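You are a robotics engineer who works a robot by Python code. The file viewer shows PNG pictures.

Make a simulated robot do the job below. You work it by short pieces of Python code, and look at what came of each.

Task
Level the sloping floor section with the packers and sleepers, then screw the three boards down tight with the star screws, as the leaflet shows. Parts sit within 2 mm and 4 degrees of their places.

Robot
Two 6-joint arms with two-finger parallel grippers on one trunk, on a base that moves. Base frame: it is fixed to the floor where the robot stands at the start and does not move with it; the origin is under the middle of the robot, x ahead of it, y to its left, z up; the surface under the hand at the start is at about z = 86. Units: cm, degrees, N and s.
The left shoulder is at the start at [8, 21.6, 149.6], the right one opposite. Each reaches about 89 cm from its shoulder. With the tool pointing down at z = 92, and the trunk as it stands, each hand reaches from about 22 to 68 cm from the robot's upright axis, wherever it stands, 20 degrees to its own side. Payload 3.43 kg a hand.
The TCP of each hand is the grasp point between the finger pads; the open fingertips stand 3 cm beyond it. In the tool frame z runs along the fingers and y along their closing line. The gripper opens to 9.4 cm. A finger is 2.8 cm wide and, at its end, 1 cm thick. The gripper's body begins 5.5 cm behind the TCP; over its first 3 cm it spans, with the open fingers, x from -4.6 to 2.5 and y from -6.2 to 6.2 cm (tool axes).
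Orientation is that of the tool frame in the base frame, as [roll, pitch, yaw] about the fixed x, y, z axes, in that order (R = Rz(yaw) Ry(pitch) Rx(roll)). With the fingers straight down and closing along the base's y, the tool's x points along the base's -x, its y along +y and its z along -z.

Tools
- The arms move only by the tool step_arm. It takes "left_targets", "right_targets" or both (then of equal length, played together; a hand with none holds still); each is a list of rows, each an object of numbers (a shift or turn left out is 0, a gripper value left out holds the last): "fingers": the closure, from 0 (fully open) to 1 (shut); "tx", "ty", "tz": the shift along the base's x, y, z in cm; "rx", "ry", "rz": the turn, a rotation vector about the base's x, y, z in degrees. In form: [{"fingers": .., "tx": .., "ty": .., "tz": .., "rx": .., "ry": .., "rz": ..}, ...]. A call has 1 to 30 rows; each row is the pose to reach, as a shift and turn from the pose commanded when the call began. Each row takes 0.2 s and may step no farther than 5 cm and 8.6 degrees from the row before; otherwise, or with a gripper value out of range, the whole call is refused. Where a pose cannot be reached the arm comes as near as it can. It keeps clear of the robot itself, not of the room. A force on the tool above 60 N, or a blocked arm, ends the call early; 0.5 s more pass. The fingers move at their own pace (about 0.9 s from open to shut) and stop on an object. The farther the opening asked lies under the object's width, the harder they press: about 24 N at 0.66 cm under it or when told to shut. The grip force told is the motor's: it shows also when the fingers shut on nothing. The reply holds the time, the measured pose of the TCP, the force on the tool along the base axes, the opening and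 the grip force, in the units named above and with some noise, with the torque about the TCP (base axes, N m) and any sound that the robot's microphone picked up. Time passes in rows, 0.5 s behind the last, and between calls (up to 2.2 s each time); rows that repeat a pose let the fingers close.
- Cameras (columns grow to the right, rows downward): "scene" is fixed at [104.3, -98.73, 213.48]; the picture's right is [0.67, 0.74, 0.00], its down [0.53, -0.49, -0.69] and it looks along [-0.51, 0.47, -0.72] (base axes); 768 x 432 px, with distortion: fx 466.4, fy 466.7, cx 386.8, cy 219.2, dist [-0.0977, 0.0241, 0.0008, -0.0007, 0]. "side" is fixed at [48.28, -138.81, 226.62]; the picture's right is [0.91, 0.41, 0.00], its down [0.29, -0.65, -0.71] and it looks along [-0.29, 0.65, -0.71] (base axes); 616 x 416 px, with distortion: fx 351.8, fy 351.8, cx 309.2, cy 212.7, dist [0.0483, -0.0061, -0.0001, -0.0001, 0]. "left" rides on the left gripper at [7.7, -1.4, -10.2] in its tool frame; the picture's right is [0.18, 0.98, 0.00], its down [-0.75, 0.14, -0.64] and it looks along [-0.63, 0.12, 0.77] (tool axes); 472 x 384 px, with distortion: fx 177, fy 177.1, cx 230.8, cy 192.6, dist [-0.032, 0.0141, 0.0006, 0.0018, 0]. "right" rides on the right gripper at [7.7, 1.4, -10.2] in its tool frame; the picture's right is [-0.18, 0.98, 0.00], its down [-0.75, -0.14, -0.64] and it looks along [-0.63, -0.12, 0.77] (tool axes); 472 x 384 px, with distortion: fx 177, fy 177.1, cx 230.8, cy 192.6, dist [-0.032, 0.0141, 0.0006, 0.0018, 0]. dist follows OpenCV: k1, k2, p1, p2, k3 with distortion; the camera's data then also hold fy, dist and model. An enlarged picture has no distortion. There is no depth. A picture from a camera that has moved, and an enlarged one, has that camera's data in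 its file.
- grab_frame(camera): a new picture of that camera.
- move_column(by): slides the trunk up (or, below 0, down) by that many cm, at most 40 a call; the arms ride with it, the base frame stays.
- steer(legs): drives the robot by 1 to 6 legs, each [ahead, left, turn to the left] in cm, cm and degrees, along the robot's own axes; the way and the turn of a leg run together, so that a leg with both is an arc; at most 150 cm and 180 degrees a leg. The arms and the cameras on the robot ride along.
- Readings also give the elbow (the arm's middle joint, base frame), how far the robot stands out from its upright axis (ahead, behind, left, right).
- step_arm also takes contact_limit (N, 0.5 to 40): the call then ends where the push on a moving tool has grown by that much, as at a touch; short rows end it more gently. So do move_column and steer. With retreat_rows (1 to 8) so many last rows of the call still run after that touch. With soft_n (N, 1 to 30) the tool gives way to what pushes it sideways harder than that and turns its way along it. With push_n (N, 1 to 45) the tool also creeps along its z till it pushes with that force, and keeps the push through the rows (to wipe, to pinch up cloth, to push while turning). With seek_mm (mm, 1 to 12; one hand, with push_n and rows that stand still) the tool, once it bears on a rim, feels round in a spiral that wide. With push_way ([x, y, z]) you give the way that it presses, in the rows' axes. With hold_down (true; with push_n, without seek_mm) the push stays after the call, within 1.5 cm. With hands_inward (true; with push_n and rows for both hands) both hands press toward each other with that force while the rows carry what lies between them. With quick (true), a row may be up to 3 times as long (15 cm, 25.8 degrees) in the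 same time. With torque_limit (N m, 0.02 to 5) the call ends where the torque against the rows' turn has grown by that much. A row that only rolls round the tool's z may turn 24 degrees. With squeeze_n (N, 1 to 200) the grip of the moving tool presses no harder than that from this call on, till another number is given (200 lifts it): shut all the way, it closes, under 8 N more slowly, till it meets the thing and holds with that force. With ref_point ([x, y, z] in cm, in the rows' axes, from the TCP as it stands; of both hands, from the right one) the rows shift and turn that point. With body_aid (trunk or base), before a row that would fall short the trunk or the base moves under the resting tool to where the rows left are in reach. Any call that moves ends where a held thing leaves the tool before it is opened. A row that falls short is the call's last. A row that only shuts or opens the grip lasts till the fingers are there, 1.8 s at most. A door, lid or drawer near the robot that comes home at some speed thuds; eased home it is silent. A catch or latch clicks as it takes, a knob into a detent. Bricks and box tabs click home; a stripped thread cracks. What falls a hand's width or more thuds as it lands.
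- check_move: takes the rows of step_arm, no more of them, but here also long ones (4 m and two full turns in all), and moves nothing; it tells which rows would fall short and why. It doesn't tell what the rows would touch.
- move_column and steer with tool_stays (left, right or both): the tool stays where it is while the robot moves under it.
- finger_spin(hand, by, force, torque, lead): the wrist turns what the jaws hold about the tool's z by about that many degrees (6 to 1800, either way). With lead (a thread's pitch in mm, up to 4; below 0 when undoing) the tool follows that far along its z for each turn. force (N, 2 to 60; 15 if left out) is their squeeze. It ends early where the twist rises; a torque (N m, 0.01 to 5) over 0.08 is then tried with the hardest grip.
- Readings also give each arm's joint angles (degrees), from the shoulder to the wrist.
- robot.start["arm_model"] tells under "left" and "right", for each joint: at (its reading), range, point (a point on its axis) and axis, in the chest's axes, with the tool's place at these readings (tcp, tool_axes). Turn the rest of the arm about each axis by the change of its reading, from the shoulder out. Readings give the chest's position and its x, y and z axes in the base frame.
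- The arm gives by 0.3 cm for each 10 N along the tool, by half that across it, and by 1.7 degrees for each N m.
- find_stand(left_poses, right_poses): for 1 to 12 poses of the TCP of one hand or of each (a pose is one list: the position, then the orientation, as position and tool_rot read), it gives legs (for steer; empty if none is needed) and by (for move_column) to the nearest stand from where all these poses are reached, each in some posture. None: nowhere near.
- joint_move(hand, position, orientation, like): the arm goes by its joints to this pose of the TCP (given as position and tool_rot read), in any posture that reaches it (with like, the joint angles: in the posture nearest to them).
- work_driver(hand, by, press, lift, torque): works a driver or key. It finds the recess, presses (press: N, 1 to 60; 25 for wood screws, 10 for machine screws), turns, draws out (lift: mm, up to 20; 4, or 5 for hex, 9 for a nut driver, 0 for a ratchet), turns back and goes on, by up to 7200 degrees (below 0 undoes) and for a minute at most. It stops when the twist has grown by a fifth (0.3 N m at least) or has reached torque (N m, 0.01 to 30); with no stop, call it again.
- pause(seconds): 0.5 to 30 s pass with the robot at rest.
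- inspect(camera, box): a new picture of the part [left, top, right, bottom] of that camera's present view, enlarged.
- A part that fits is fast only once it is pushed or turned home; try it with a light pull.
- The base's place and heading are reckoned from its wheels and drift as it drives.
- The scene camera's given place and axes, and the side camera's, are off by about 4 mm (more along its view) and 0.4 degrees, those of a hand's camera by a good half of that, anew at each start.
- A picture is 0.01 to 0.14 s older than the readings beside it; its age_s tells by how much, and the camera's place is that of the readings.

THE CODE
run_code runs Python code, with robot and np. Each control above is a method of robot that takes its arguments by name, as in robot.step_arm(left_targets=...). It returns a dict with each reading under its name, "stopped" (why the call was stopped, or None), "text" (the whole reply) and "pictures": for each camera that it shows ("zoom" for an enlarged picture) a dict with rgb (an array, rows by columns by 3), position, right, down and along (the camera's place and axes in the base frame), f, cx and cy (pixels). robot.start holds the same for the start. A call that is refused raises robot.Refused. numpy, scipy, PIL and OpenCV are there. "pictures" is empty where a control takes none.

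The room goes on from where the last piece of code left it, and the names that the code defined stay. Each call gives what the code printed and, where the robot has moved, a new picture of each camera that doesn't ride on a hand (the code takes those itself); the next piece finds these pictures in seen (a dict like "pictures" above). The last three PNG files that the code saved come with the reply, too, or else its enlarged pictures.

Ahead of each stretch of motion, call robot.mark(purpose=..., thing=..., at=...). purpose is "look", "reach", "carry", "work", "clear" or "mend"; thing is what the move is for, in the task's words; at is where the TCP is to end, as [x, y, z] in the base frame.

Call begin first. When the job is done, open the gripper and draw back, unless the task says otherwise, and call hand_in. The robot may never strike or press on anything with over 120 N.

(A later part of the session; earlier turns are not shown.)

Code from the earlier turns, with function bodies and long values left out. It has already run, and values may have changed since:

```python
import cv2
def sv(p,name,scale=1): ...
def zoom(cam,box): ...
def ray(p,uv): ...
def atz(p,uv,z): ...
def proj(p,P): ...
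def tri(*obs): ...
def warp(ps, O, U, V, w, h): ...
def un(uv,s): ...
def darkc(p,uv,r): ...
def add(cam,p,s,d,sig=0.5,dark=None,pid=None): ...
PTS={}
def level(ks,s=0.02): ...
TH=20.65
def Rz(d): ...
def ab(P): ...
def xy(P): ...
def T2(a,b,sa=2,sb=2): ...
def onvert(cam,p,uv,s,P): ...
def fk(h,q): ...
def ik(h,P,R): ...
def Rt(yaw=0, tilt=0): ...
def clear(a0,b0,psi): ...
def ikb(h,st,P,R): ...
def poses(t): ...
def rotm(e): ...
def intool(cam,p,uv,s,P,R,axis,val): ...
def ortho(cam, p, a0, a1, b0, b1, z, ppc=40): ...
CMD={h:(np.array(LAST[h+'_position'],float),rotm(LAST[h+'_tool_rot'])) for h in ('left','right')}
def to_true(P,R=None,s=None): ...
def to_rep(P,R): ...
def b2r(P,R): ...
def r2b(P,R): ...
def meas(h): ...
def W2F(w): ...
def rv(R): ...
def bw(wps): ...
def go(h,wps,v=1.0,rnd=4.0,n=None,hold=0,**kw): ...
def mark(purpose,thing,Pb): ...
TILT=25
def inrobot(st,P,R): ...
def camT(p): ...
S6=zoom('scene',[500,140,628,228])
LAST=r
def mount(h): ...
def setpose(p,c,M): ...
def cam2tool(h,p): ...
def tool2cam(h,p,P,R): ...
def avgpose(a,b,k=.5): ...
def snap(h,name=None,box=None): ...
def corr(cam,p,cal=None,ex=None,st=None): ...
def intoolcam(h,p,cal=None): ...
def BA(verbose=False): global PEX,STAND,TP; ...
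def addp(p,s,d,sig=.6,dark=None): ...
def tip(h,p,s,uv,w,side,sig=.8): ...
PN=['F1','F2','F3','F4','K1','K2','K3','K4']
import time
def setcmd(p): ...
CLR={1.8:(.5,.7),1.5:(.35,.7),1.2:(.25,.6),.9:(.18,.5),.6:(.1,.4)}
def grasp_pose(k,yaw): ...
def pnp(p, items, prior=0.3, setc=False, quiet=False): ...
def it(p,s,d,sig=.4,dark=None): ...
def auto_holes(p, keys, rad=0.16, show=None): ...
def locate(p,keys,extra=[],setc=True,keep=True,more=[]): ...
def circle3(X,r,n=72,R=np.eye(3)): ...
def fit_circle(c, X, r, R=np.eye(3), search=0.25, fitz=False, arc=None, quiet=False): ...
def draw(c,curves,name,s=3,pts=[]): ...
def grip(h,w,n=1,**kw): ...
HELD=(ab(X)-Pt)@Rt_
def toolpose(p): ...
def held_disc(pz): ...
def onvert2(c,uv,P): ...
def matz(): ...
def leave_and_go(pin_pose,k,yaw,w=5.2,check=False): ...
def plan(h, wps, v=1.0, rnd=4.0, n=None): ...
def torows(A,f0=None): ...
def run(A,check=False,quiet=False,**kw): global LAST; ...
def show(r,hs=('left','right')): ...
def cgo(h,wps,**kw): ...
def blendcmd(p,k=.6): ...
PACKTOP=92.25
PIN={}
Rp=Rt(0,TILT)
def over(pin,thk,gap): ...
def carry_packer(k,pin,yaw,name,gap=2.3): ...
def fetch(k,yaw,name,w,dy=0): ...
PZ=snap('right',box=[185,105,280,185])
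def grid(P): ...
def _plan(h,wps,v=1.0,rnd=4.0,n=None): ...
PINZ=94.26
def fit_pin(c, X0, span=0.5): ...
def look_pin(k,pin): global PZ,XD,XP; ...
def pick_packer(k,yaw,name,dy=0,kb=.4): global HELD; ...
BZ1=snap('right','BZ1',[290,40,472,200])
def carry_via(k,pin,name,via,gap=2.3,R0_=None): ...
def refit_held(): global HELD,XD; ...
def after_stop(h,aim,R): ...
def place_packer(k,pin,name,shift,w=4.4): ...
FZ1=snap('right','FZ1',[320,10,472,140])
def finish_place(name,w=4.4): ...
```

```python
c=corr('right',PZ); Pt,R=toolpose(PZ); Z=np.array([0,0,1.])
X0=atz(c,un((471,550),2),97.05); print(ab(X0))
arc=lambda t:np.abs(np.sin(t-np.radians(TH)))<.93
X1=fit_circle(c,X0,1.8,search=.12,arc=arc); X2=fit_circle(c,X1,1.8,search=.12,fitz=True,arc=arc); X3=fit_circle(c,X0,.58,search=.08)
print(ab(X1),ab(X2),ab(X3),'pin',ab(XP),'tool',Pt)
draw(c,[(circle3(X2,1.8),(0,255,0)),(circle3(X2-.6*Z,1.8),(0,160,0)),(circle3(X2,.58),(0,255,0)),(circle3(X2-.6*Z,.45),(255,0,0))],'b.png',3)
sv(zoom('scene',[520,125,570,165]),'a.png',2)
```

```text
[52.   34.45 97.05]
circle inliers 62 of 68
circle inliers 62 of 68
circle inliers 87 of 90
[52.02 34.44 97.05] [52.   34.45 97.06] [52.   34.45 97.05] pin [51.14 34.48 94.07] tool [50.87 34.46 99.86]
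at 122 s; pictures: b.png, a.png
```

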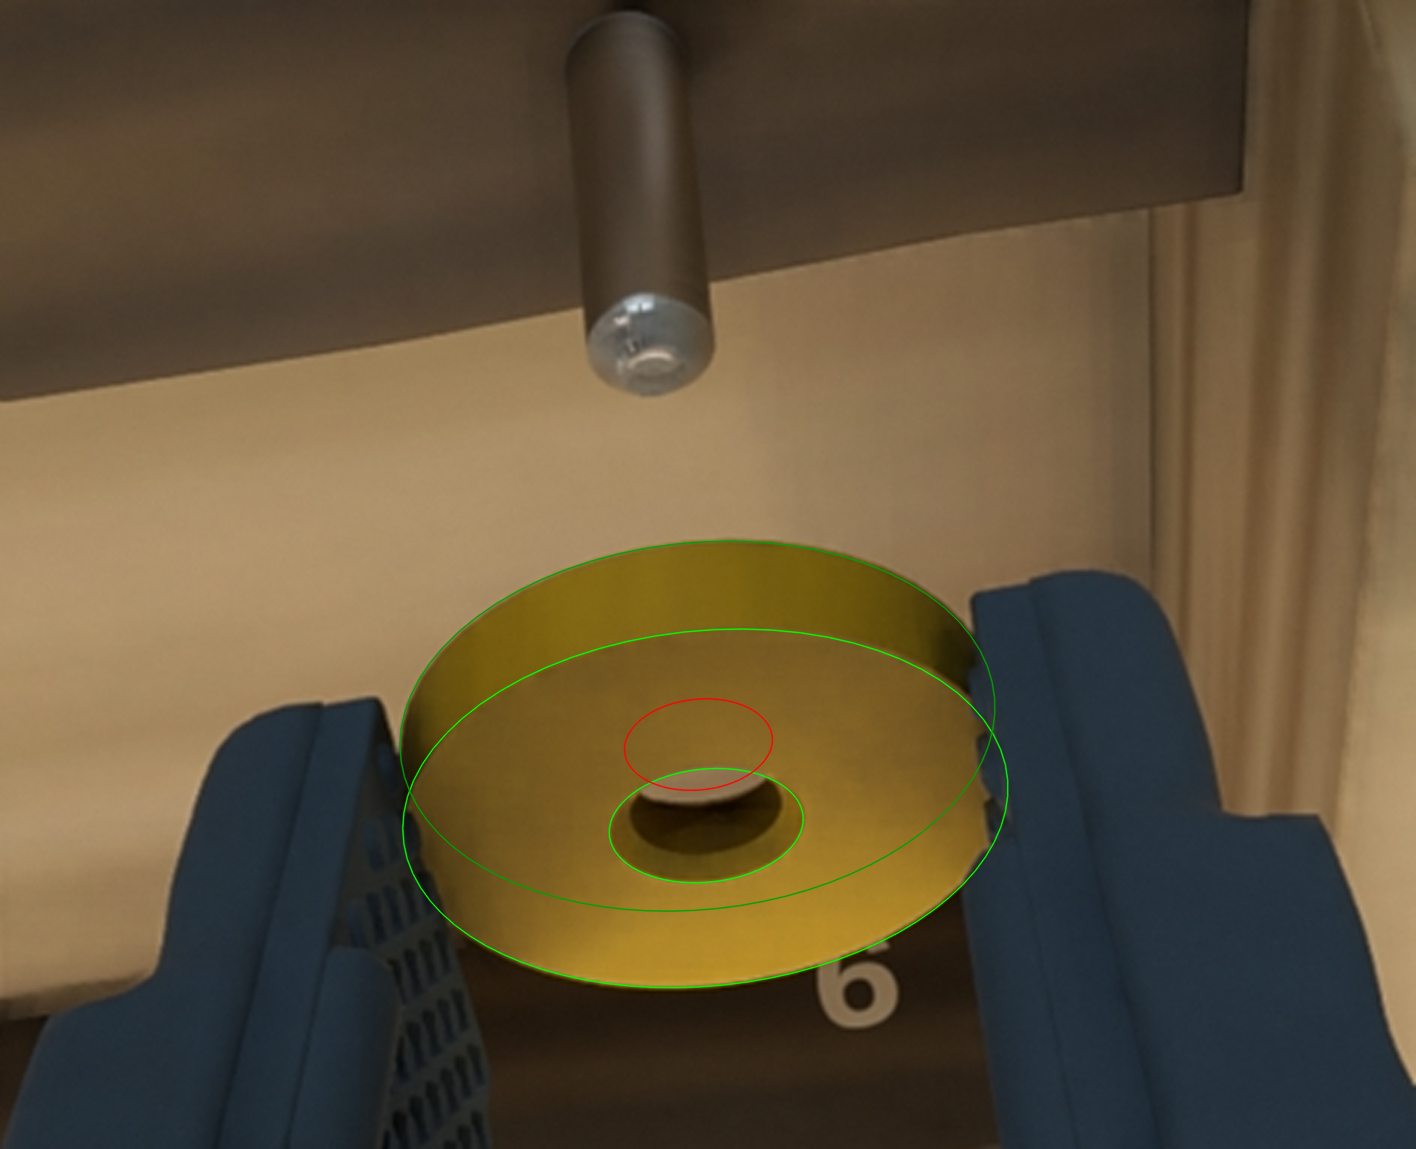

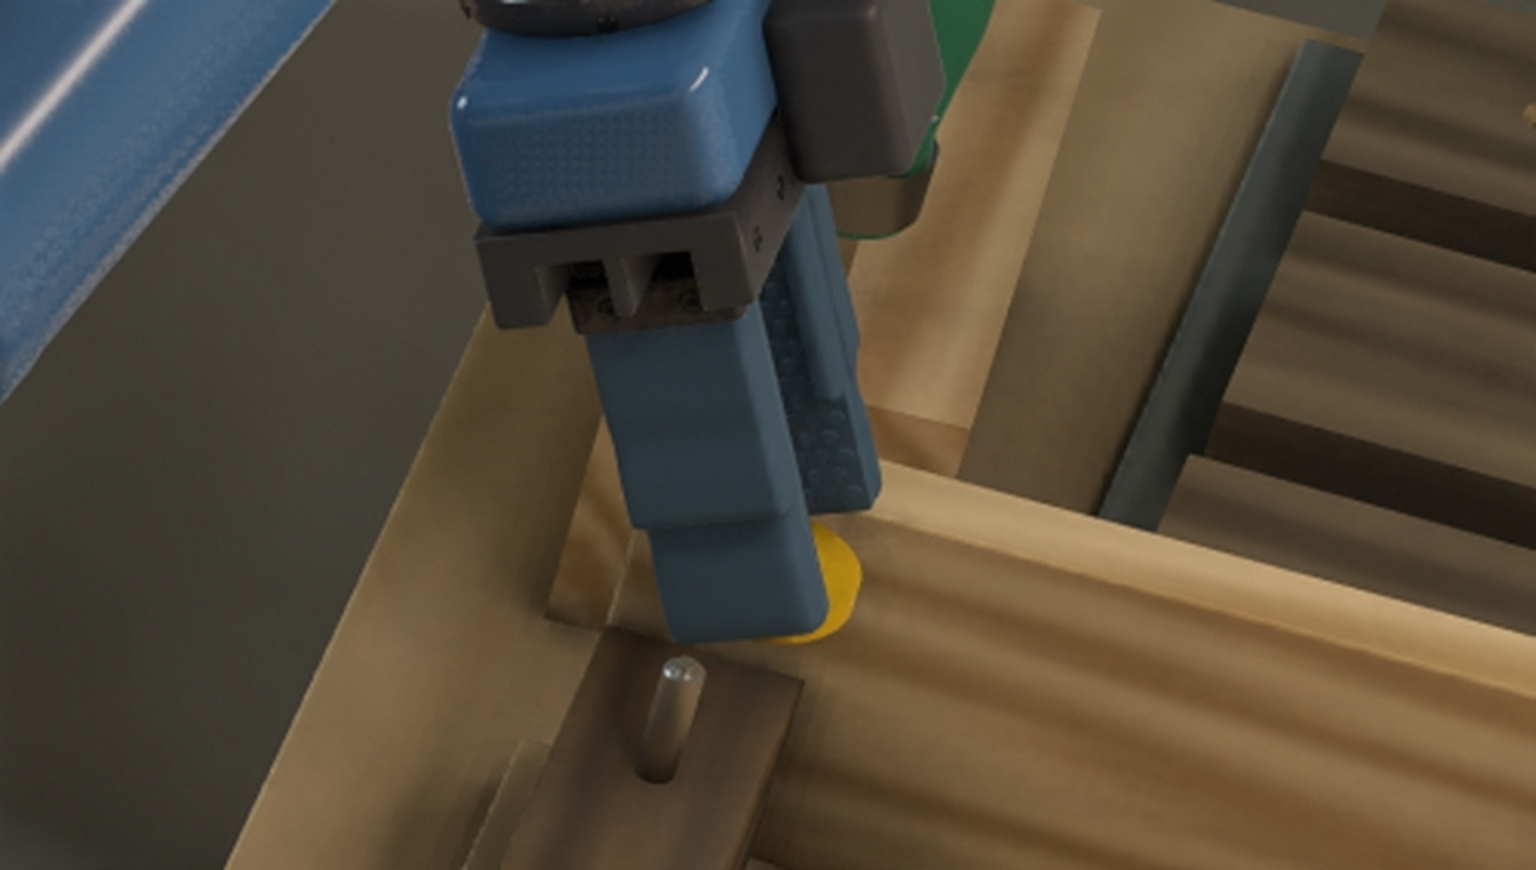

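```python
HELD=(ab(X2)-Pt)@R; print(HELD)
Pc,_=r2b(*CMD['right']); P1=Pc+[-.8,0,-1.2]; P2=P1.copy(); P2[2]=PINZ+.45+.6-(Rp@HELD)[2]
mark('carry','yellow packer',[P1[0],P1[1],95.1])
r=go('right',[(P1,Rp),(P2,Rp)],v=.25,rnd=.5)
PZ=snap('right',box=[185,105,280,185]); c=corr('right',PZ); Pt,R=toolpose(PZ)
XD=fit_circle(c,xy(Pt+R@HELD),1.8,search=.12,arc=arc); print(ab(XD),(ab(XD)-Pt)@R-HELD)
XB=xy([*PIN['F1'],PACKTOP-.6])
draw(c,[(circle3(XD,1.8),(0,255,0)),(circle3(XD,.58),(0,255,0)),(circle3(XB,.4),(255,255,0)),(circle3(XD*[1,1,0]+XB[2]*Z,.4),(255,0,0))],'b.png',3)
sv(zoom('scene',[520,130,560,165]),'a.png',1.5); sv(snap('right'),'c.png',2)
```

```text
[ 0.16 -0.02  3.01]
t 123.7 stopped: None trunk 139.53 []
  right ab [50.13 34.5  97.91] err [ 0.22  0.07 -0.2 ] [ 0.   -0.1   0.02] F [-0.14 -0.37  0.7 ] T [0. 0. 0.] w 3.26 14.4 q [ -48.   30.    0.   78.  -24. -100.   68.]
circle inliers 67 of 68
[51.17 34.55 95.1 ] [ 0.    0.01 -0.  ]
at 124 s; pictures: scene, side, b.png, a.png, c.png
```

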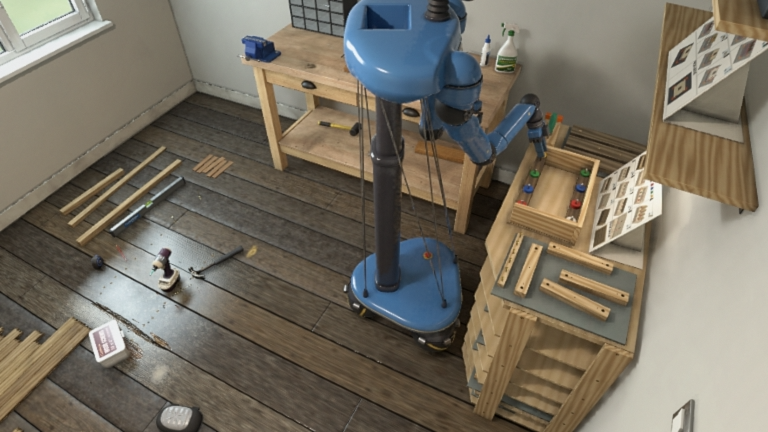

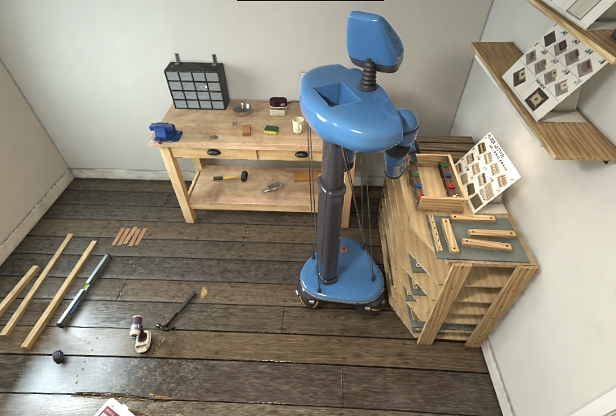

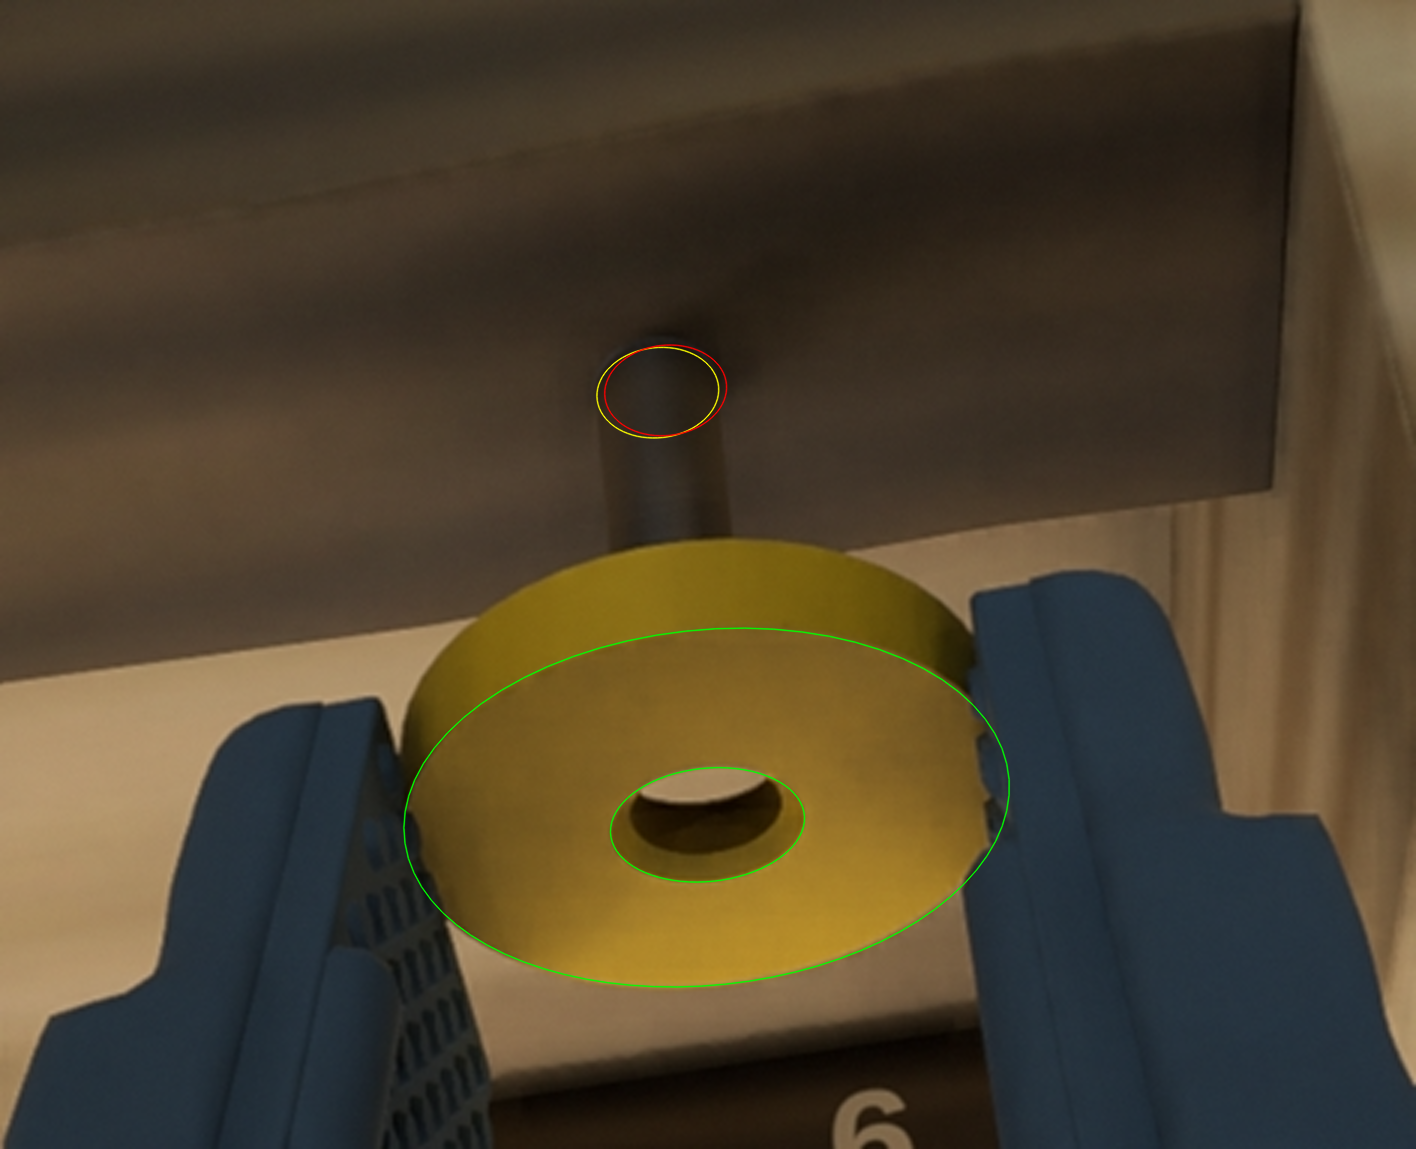

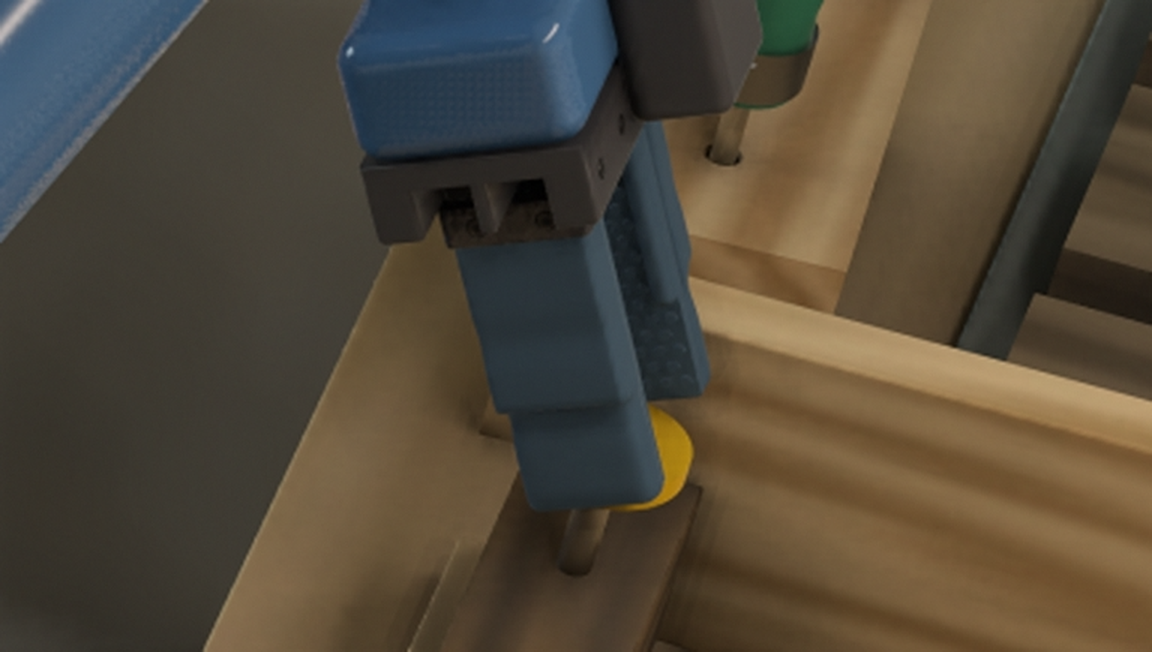

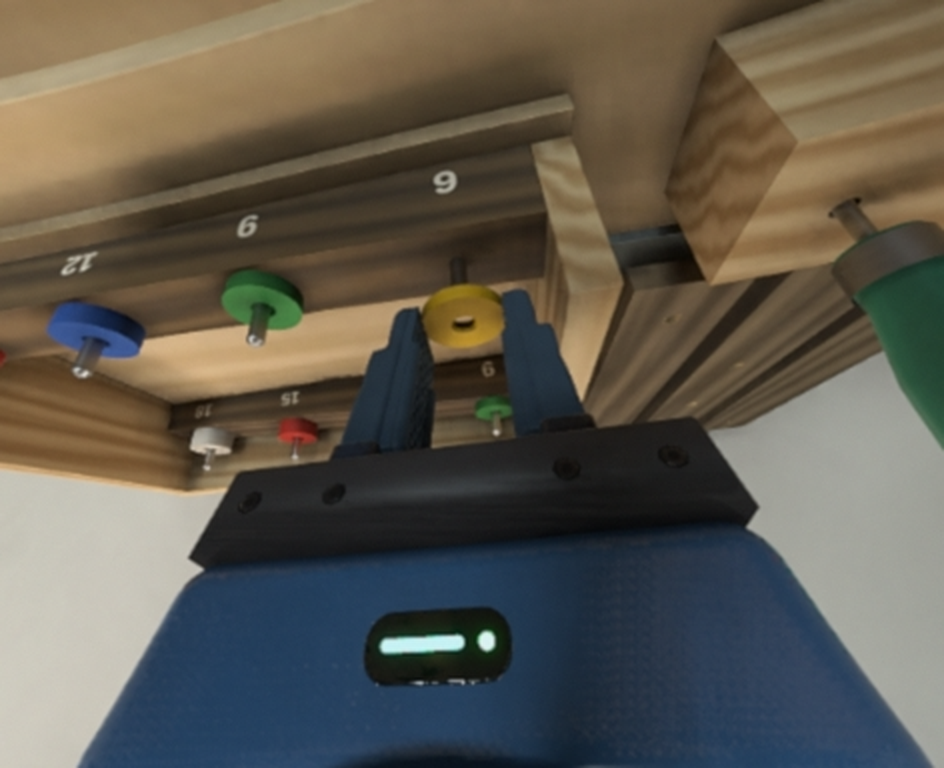

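```python
Pc,_=r2b(*CMD['right']); P2=np.array([Pc[0]-.02,Pc[1]-.05,PACKTOP+.25-(Rp@HELD)[2]])
mark('carry','yellow packer',P2)
r=go('right',[([P2[0],P2[1],Pc[2]-.3],Rp),(P2,Rp)],v=.25,rnd=.3,contact_limit=10)
if r['stopped']: after_stop('right',P2,Rp)
pz=snap('right',box=[185,105,280,200]); sv(pz,'c.png',1.5); z=toolpose(pz)[0][2]; print(z-P2[2])
def column(by):
    global LAST
    r=robot.move_column(by=by); dz=r['chest position'][2]-LAST['chest position'][2]; LAST=r
    for h in CMD: CMD[h]=(CMD[h][0]+[0,0,dz],CMD[h][1])
    show(r); print(r['trunk travel left (down, up)'])
if z-P2[2]<.3:
    mark('clear','yellow packer',P2+[0,0,11]); grip('right',4.4); column(11)
    TA=snap('right','TA'); sv(TA,'a.png',3); sv(zoom('scene',[500,140,628,228]),'b.png',2)
```

```text
t 125.5 stopped: None trunk 139.53 []
  right ab [50.04 34.49 95.02] err [ 0.15  0.11 -0.28] [-0.09 -0.1  -0.02] F [ 1.05 -0.61 -0.7 ] T [-0.01 -0.03 -0.02] w 3.26 13.9 q [-48.  29.   0.  74. -24. -96.  70.]
-0.24595378062655016
t 126.2 stopped: None trunk 139.53 []
  right ab [50.1  34.63 95.22] err [ 0.22  0.25 -0.08] [-0.09 -0.1  -0.02] F [-0.1  -0.2   0.17] T [-0.04 -0.   -0.01] w 4.36 0.1 q [-48.  29.   0.  75. -24. -96.  70.]
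t 128.2 stopped: None trunk 150.44 []
  left ab [ 14.01  48.12 103.38] err [-0.04 -0.05  0.01] [-0.02 -0.1  -0.  ] F [ 0.01  0.32 -0.1 ] T [ 0.02 -0.04 -0.01] w 9.38 0.1 q [  52.  -13.    0.  127.    0. -114.    0.]
  right ab [ 50.01  34.43 106.12] err [ 0.13  0.05 -0.09] [-0.09 -0.1  -0.02] F [-0.08  0.35 -0.2 ] T [0.01 0.02 0.02] w 4.36 0.0 q [-48.  29.   0.  75. -24. -96.  70.]
[-83.7, 0.3]
at 128 s; pictures: scene, side, c.png, a.png, b.png
```

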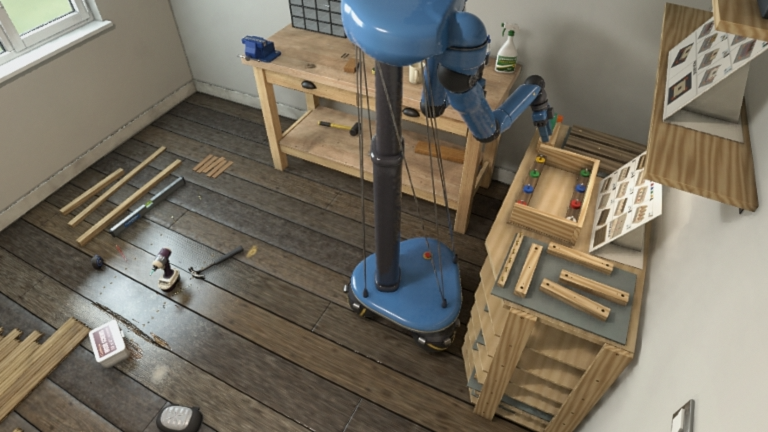

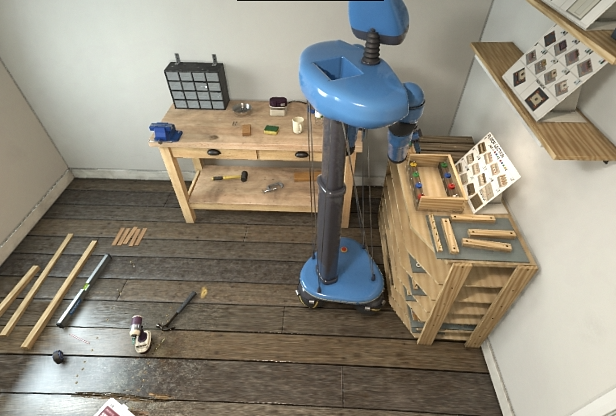

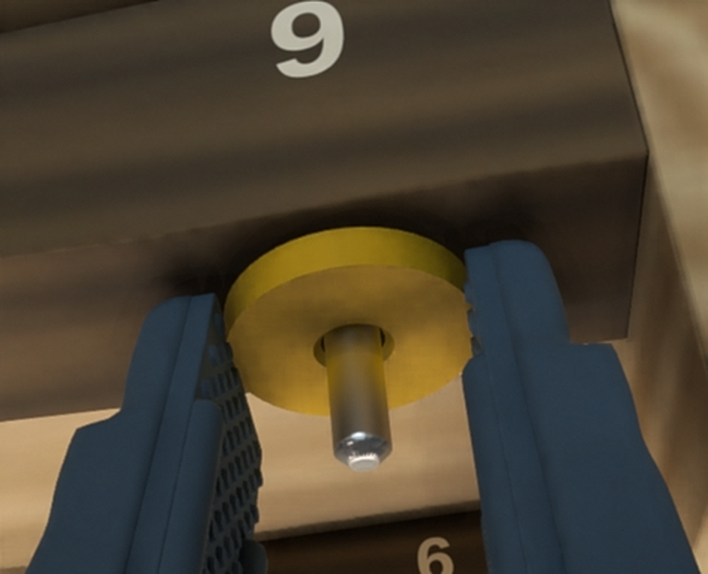

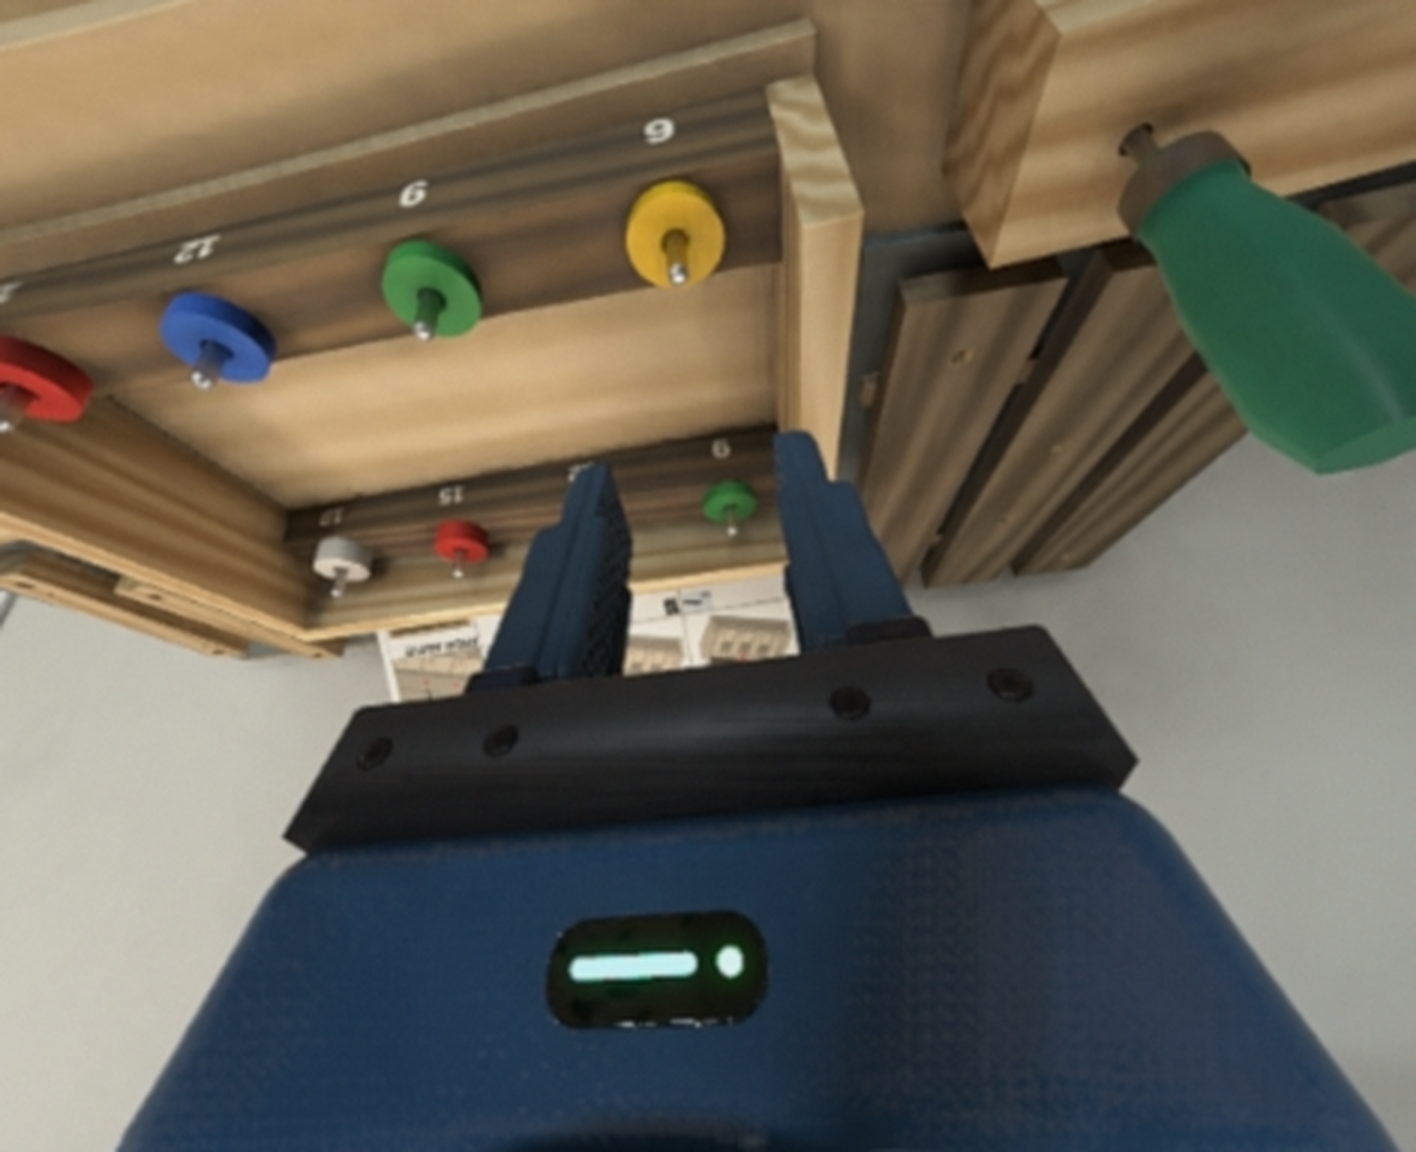

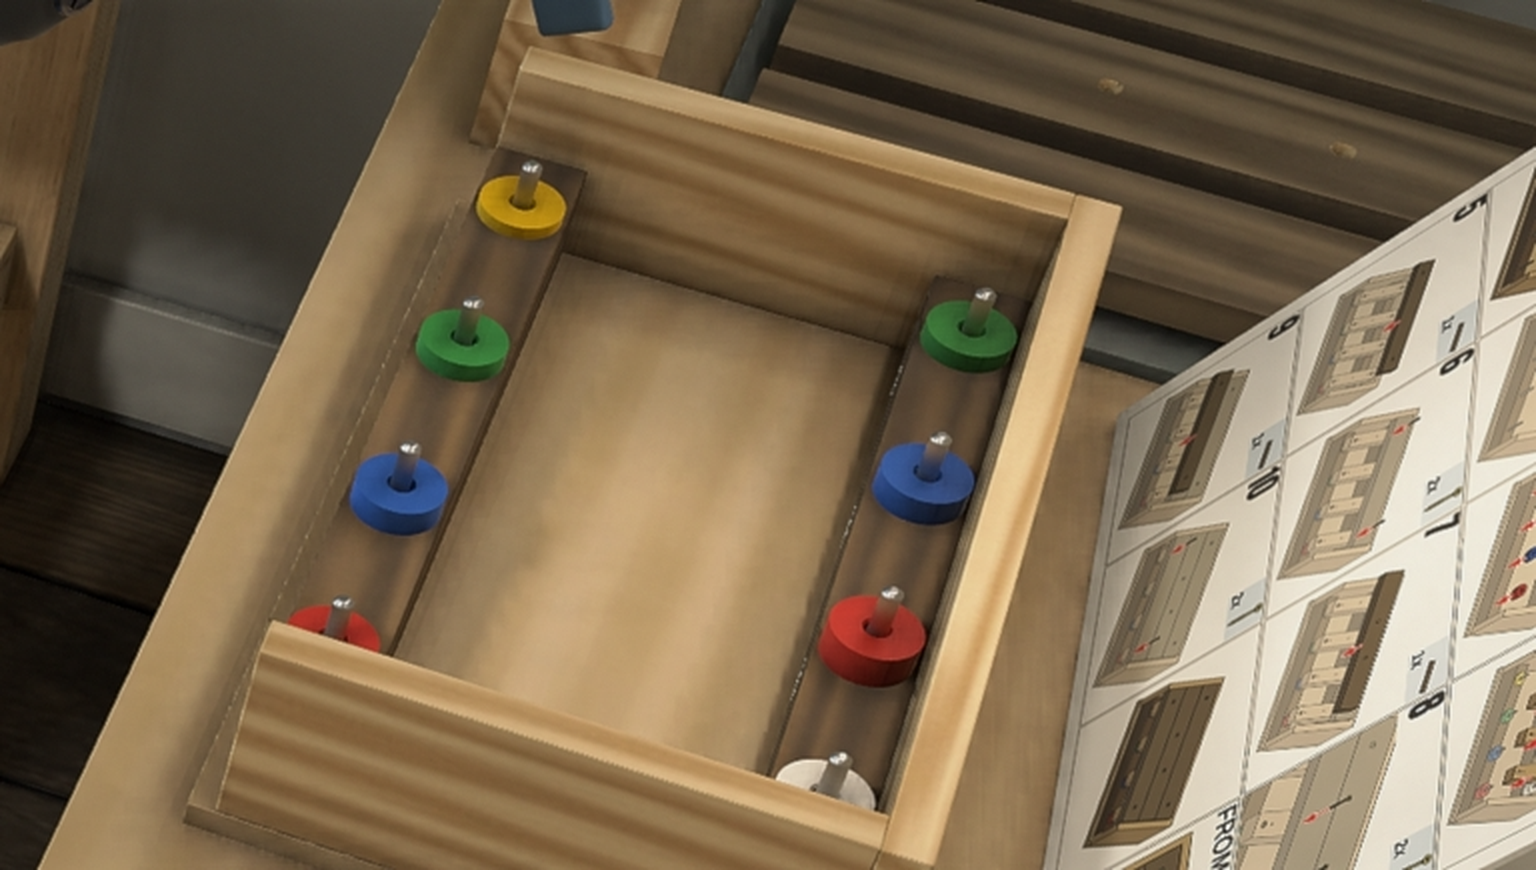

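```python
S8=zoom('scene',[500,140,628,228])
def shift_between(a,b,box):
    x0,y0,x1,y1=box; A=cv2.cvtColor(a['rgb'],cv2.COLOR_RGB2GRAY).astype(np.float32); B=cv2.cvtColor(b['rgb'],cv2.COLOR_RGB2GRAY).astype(np.float32)
    M=np.eye(2,3,dtype=np.float32); cv2.findTransformECC(A[y0:y1,x0:x1],B[y0:y1,x0:x1],M,cv2.MOTION_TRANSLATION,(3,100,1e-6)); return M[:,2]
print([shift_between(S6,S8,b) for b in [(525,85,575,125),(235,15,285,45),(85,380,135,420),(540,30,700,90)]])
c=corr('scene',S8)
for k in ['F1','F2','F3','K1','K2','K3']:
    X=fit_circle(c,xy([*PIN[k],PACKTOP]),1.8,search=.2,quiet=True); o,d=c['position'],X-c['position']
    Y=onvert2(c,proj(c,X)[0],xy([*PIN[k],0])); print(k,ab(X),ab(Y))
TB=snap('right','TB',[270,60,430,210]); sv(TB,'a.png',3)
TC=snap('right','TC',[100,40,300,130]); sv(TC,'b.png',3)
TD=snap('right','TD',[90,130,270,220]); sv(TD,'c.png',3)
```

```text
[array([ 0.24, -0.01], dtype=float32), array([-0.4 ,  0.87], dtype=float32), array([0.04, 0.1 ], dtype=float32), array([ 0.12, -0.04], dtype=float32)]
F1 [51.19 34.56 92.25] [51.19 34.5  92.29]
F2 [51.2  24.63 92.25] [51.21 24.52 92.34]
F3 [51.22 14.57 92.25] [51.22 14.54 92.28]
K1 [69.9  34.6  92.25] [69.9  34.51 92.32]
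K2 [69.95 24.65 92.25] [69.94 24.52 92.35]
K3 [69.9  14.59 92.25] [69.9  14.54 92.29]
at 128 s; pictures: a.png, b.png, c.png
```

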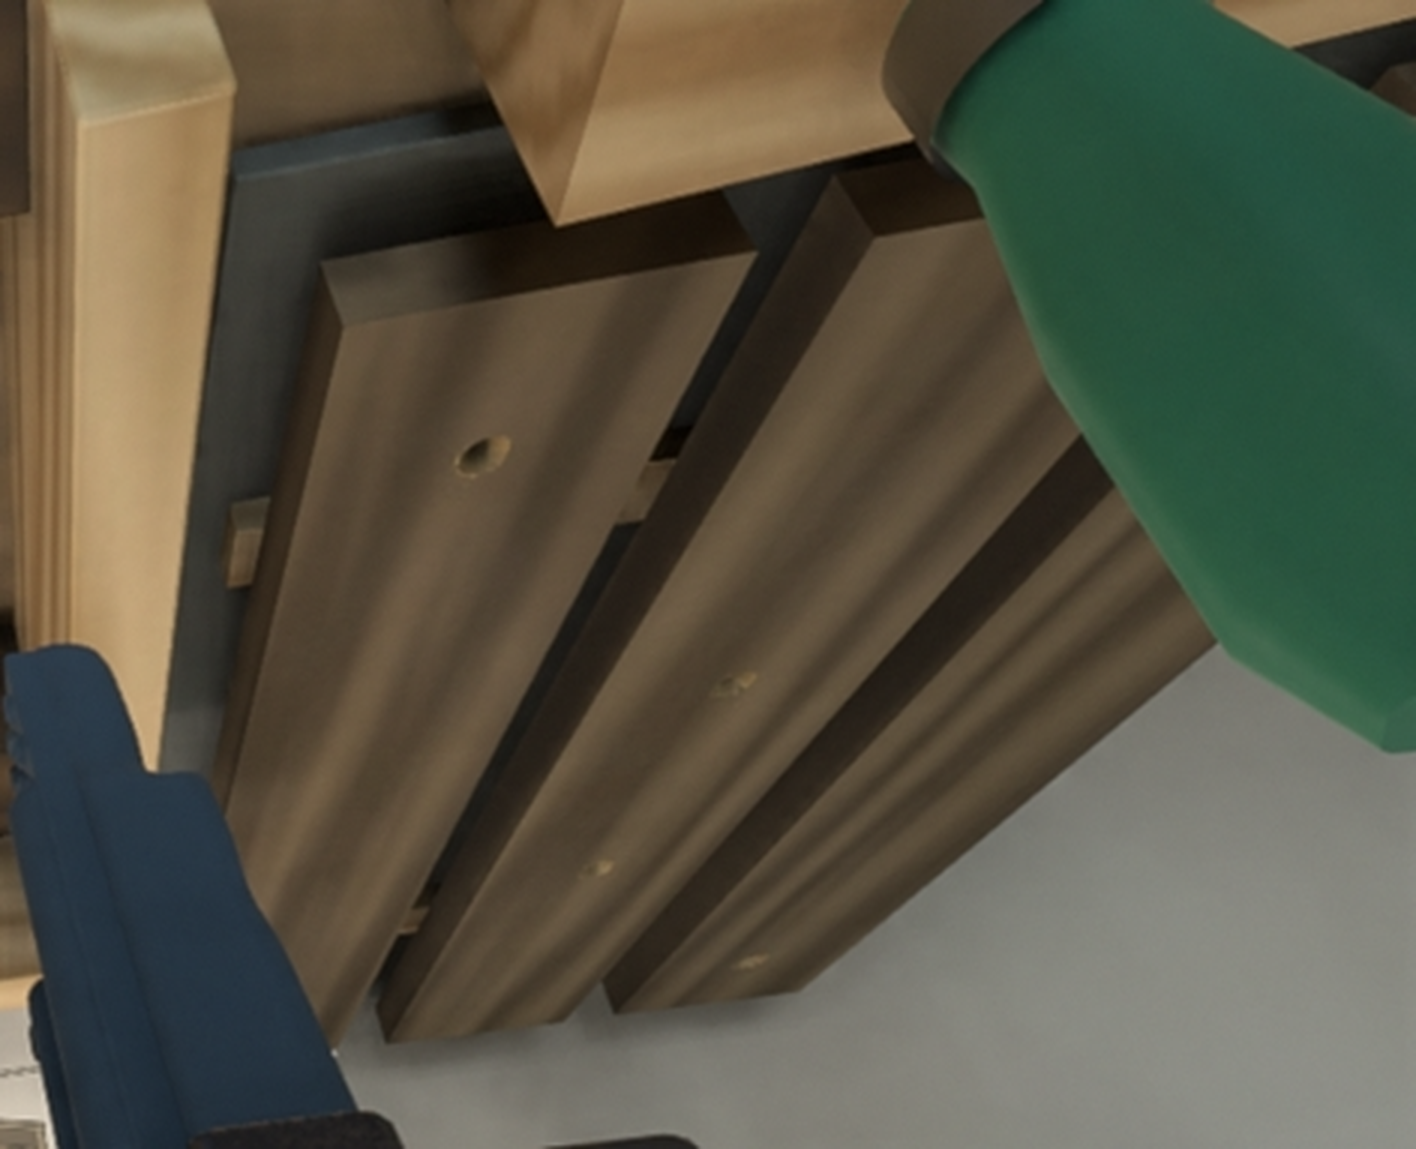

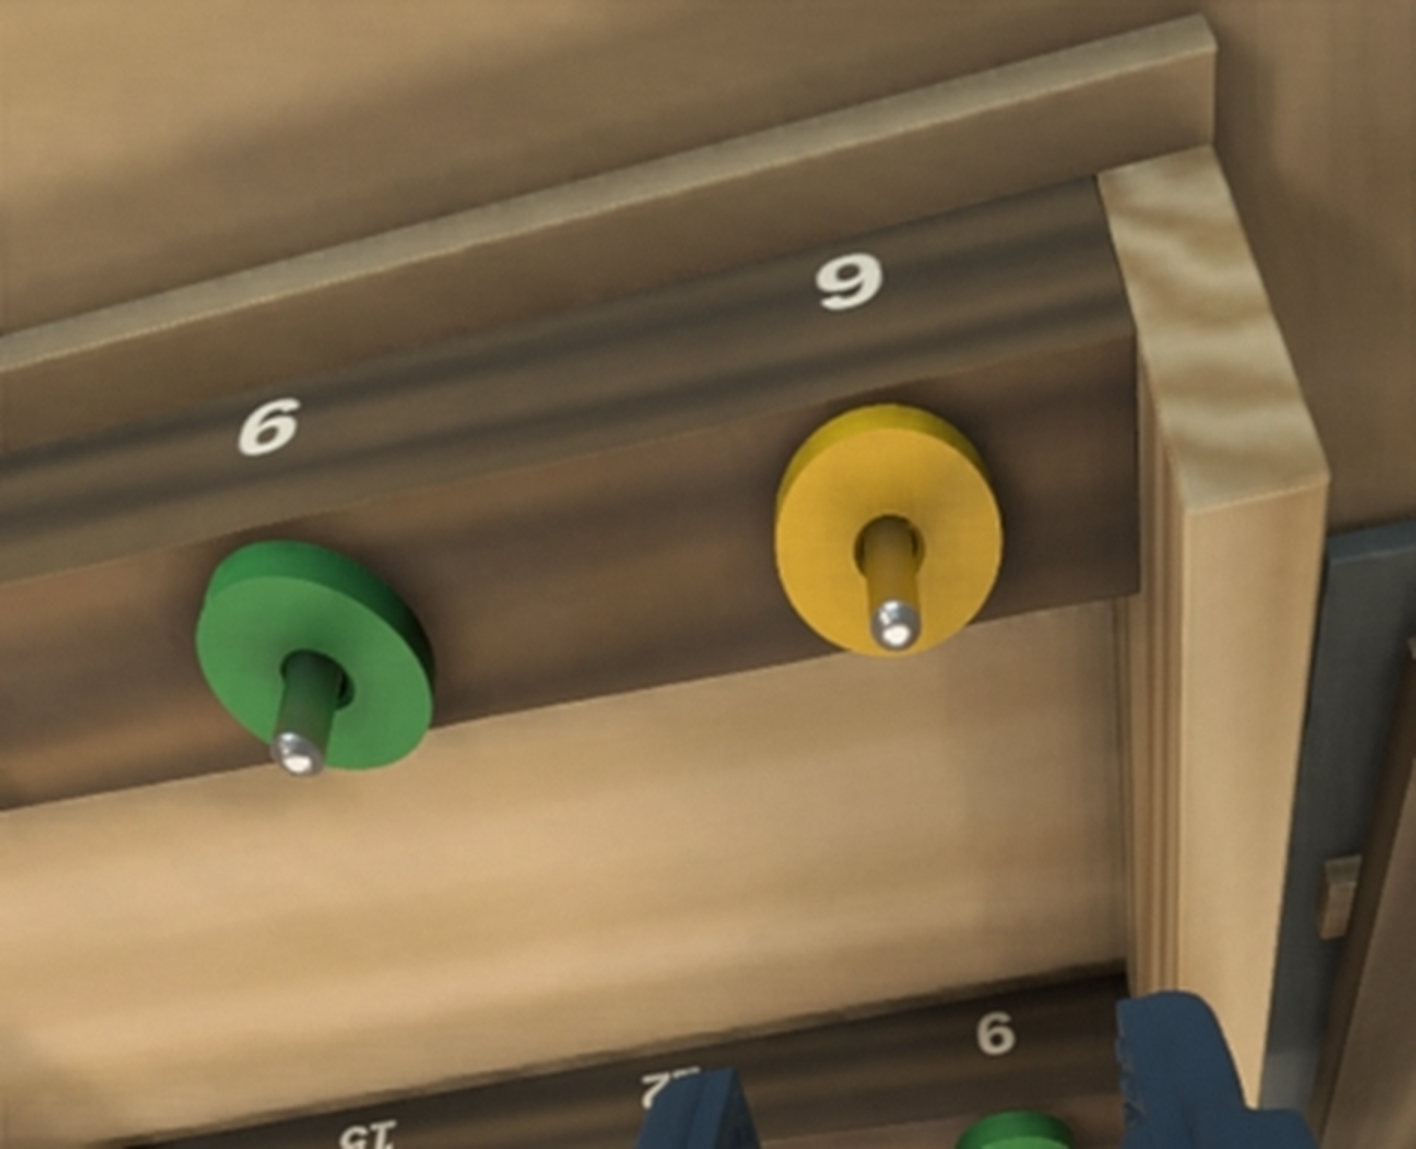

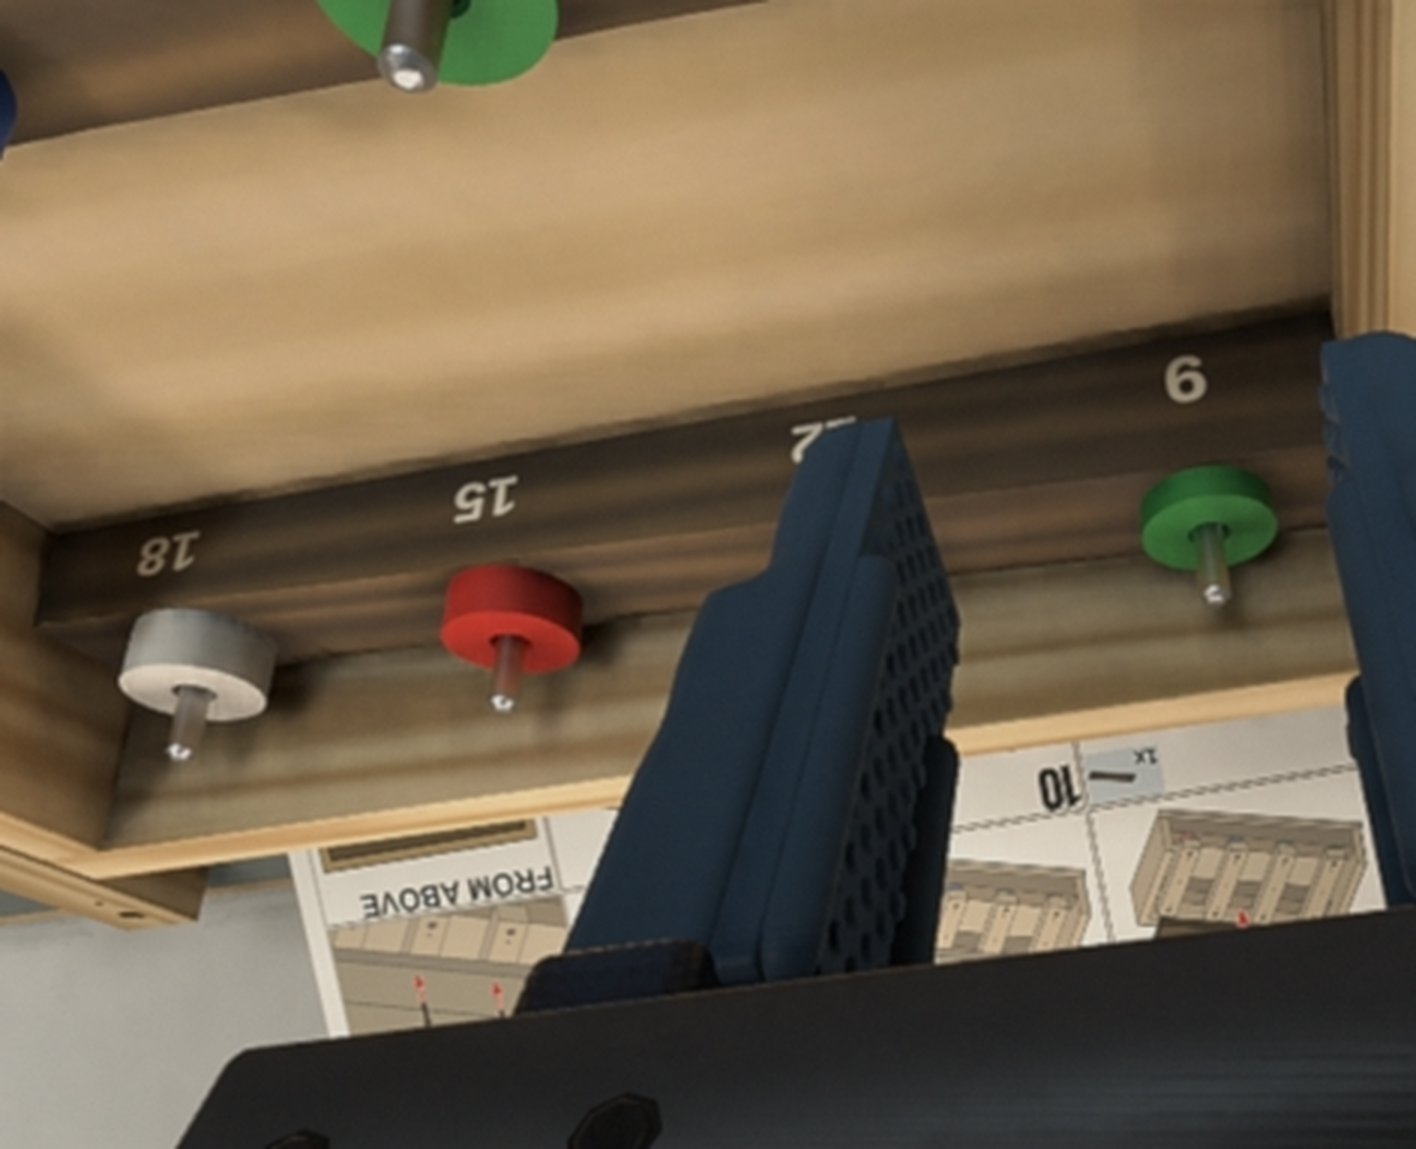

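```python
addp(TC,3,dict(F1=(896,635),F2=(298,763),frFL=(1330,480),frFLi=(1189,516)),.6)
addp(TD,3,dict(K4=(179,756),K3=(503,708),K1=(1216,600)),.7)
addp(TB,3,dict(bo1n=(483,456),bo2n=(735,685),bo2f=(598,868),bo3f=(751,962)),.8)
addp(TA,3,dict(ghole=(1136,140)),.8)
sv(FZ1,'a.png',2); sv(BZ1,'b.png',2)
t0=time.time(); BA(PN+['frFL','bo2n','bo2f','bo3f','bo3n','ghole','A3','B3','C3','D3']); print(time.time()-t0)
for k in PN: PIN[k]=ab(PTS[k])[:2]
blendcmd(TA,.7)
def sleeper_pose(s,yaw0):
    H=np.array([ab(PTS[s+str(i)]) for i in range(1,6)]); c=H.mean(0); d=H[4]-H[0]+H[3]-H[1]
    yaw=np.degrees(np.arctan2(d[1],d[0])); print(s,c,yaw)
    return np.array([c[0],c[1],c[2]+1.27])-Rz(yaw)@[.8,0,0],Rt(yaw,TILT),yaw
Pg,Rg,yw=sleeper_pose('B',0)
mark('reach','sleeper',Pg)
cgo('right',[([69,2,102],Rp,5.0),([74.5,-8,99.5],Rg),(Pg+[0,0,3.4],Rg)],v=.95,rnd=3)
p=snap('right'); sv(p,'c.png',2)
```

```text
scene [-0.33 -0.09 -0.2  -0.05 -0.    0.22] +- [0.18 0.15 0.25 0.05 0.07 0.06]
side [ 0.07  0.32 -0.39  0.27 -0.04  0.43] +- [0.2  0.19 0.27 0.05 0.06 0.07]
left [-0.05  0.1  -0.17  0.1   0.01  0.07] +- [0.03 0.06 0.07 0.14 0.11 0.09]
right [-0.12 -0.02  0.05  0.13 -0.14 -0.03] +- [0.02 0.06 0.06 0.05 0.07 0.05]
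stand 1 [ 0.42 -0.82 -0.84] [0.09 0.08 0.09]
TP [ 2.47  3.91  2.15 -6.37  1.35  3.    0.08]
cost 128 394 {'R44.1': array([-0.02, -0.07,  0.03,  0.  ,  0.  , -0.02]), 'R6.2': array([-0.02,  0.08, -0.06, -0.  ,  0.05,  0.06]), 'R7.9': array([ 0.1 ,  0.04,  0.14,  0.01, -0.09, -0.05]), 'R98.4': array([ 0.06, -0.04, -0.  , -0.01,  0.04, -0.03])}
A3 [ 61.63 -21.2   89.34] [0.09 0.07 0.08]
B3 [76.66 -8.11 89.35] [0.09 0.08 0.08]
C3 [ 83.36 -18.95  89.34] [0.1  0.08 0.08]
D3 [ 78.37 -26.63  89.34] [0.1  0.08 0.08]
K4 [69.89  4.57 94.26] [0.1  0.08 0.08]
K1 [69.9  34.54 94.27] [0.11 0.09 0.08]
K2 [69.91 24.54 94.27] [0.11 0.08 0.08]
K3 [69.91 14.55 94.27] [0.1  0.08 0.08]
F1 [51.16 34.53 94.27] [0.11 0.09 0.08]
F2 [51.16 24.54 94.26] [0.1  0.08 0.08]
F4 [51.16  4.56 94.26] [0.1  0.08 0.08]
frFL [49.21 40.47 95.9 ] [0.12 0.1  0.11]
F3 [51.16 14.55 94.26] [0.1  0.08 0.08]
bo3n [62.69 67.83 89.83] [0.17 0.39 0.26]
bo2n [72.53 58.06 89.82] [0.13 0.15 0.12]
bo2f [82.54 57.94 89.76] [0.14 0.16 0.12]
ghole [50.61 49.89 93.01] [0.12 0.16 0.14]
bo3f [92.58 67.24 89.85] [0.17 0.24 0.16]
11.663405656814575
seen-cmd [ 0.17  0.13 -0.09] [-0.04 -0.02 -0.05]
B [76.65 -8.12 89.34] -0.08927844091458745
t 131.5 stopped: None trunk 150.44 []
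  right ab [75.79 -8.27 94.13] err [-0.06 -0.14  0.12] [0.09 0.2  0.24] F [ 1.15 -0.65  0.  ] T [-0.   -0.03  0.01] w 4.96 0.1 q [ 14.   9.   0.  83.  -5. -68.  12.]
at 131 s; pictures: scene, side, a.png, b.png, c.png
```

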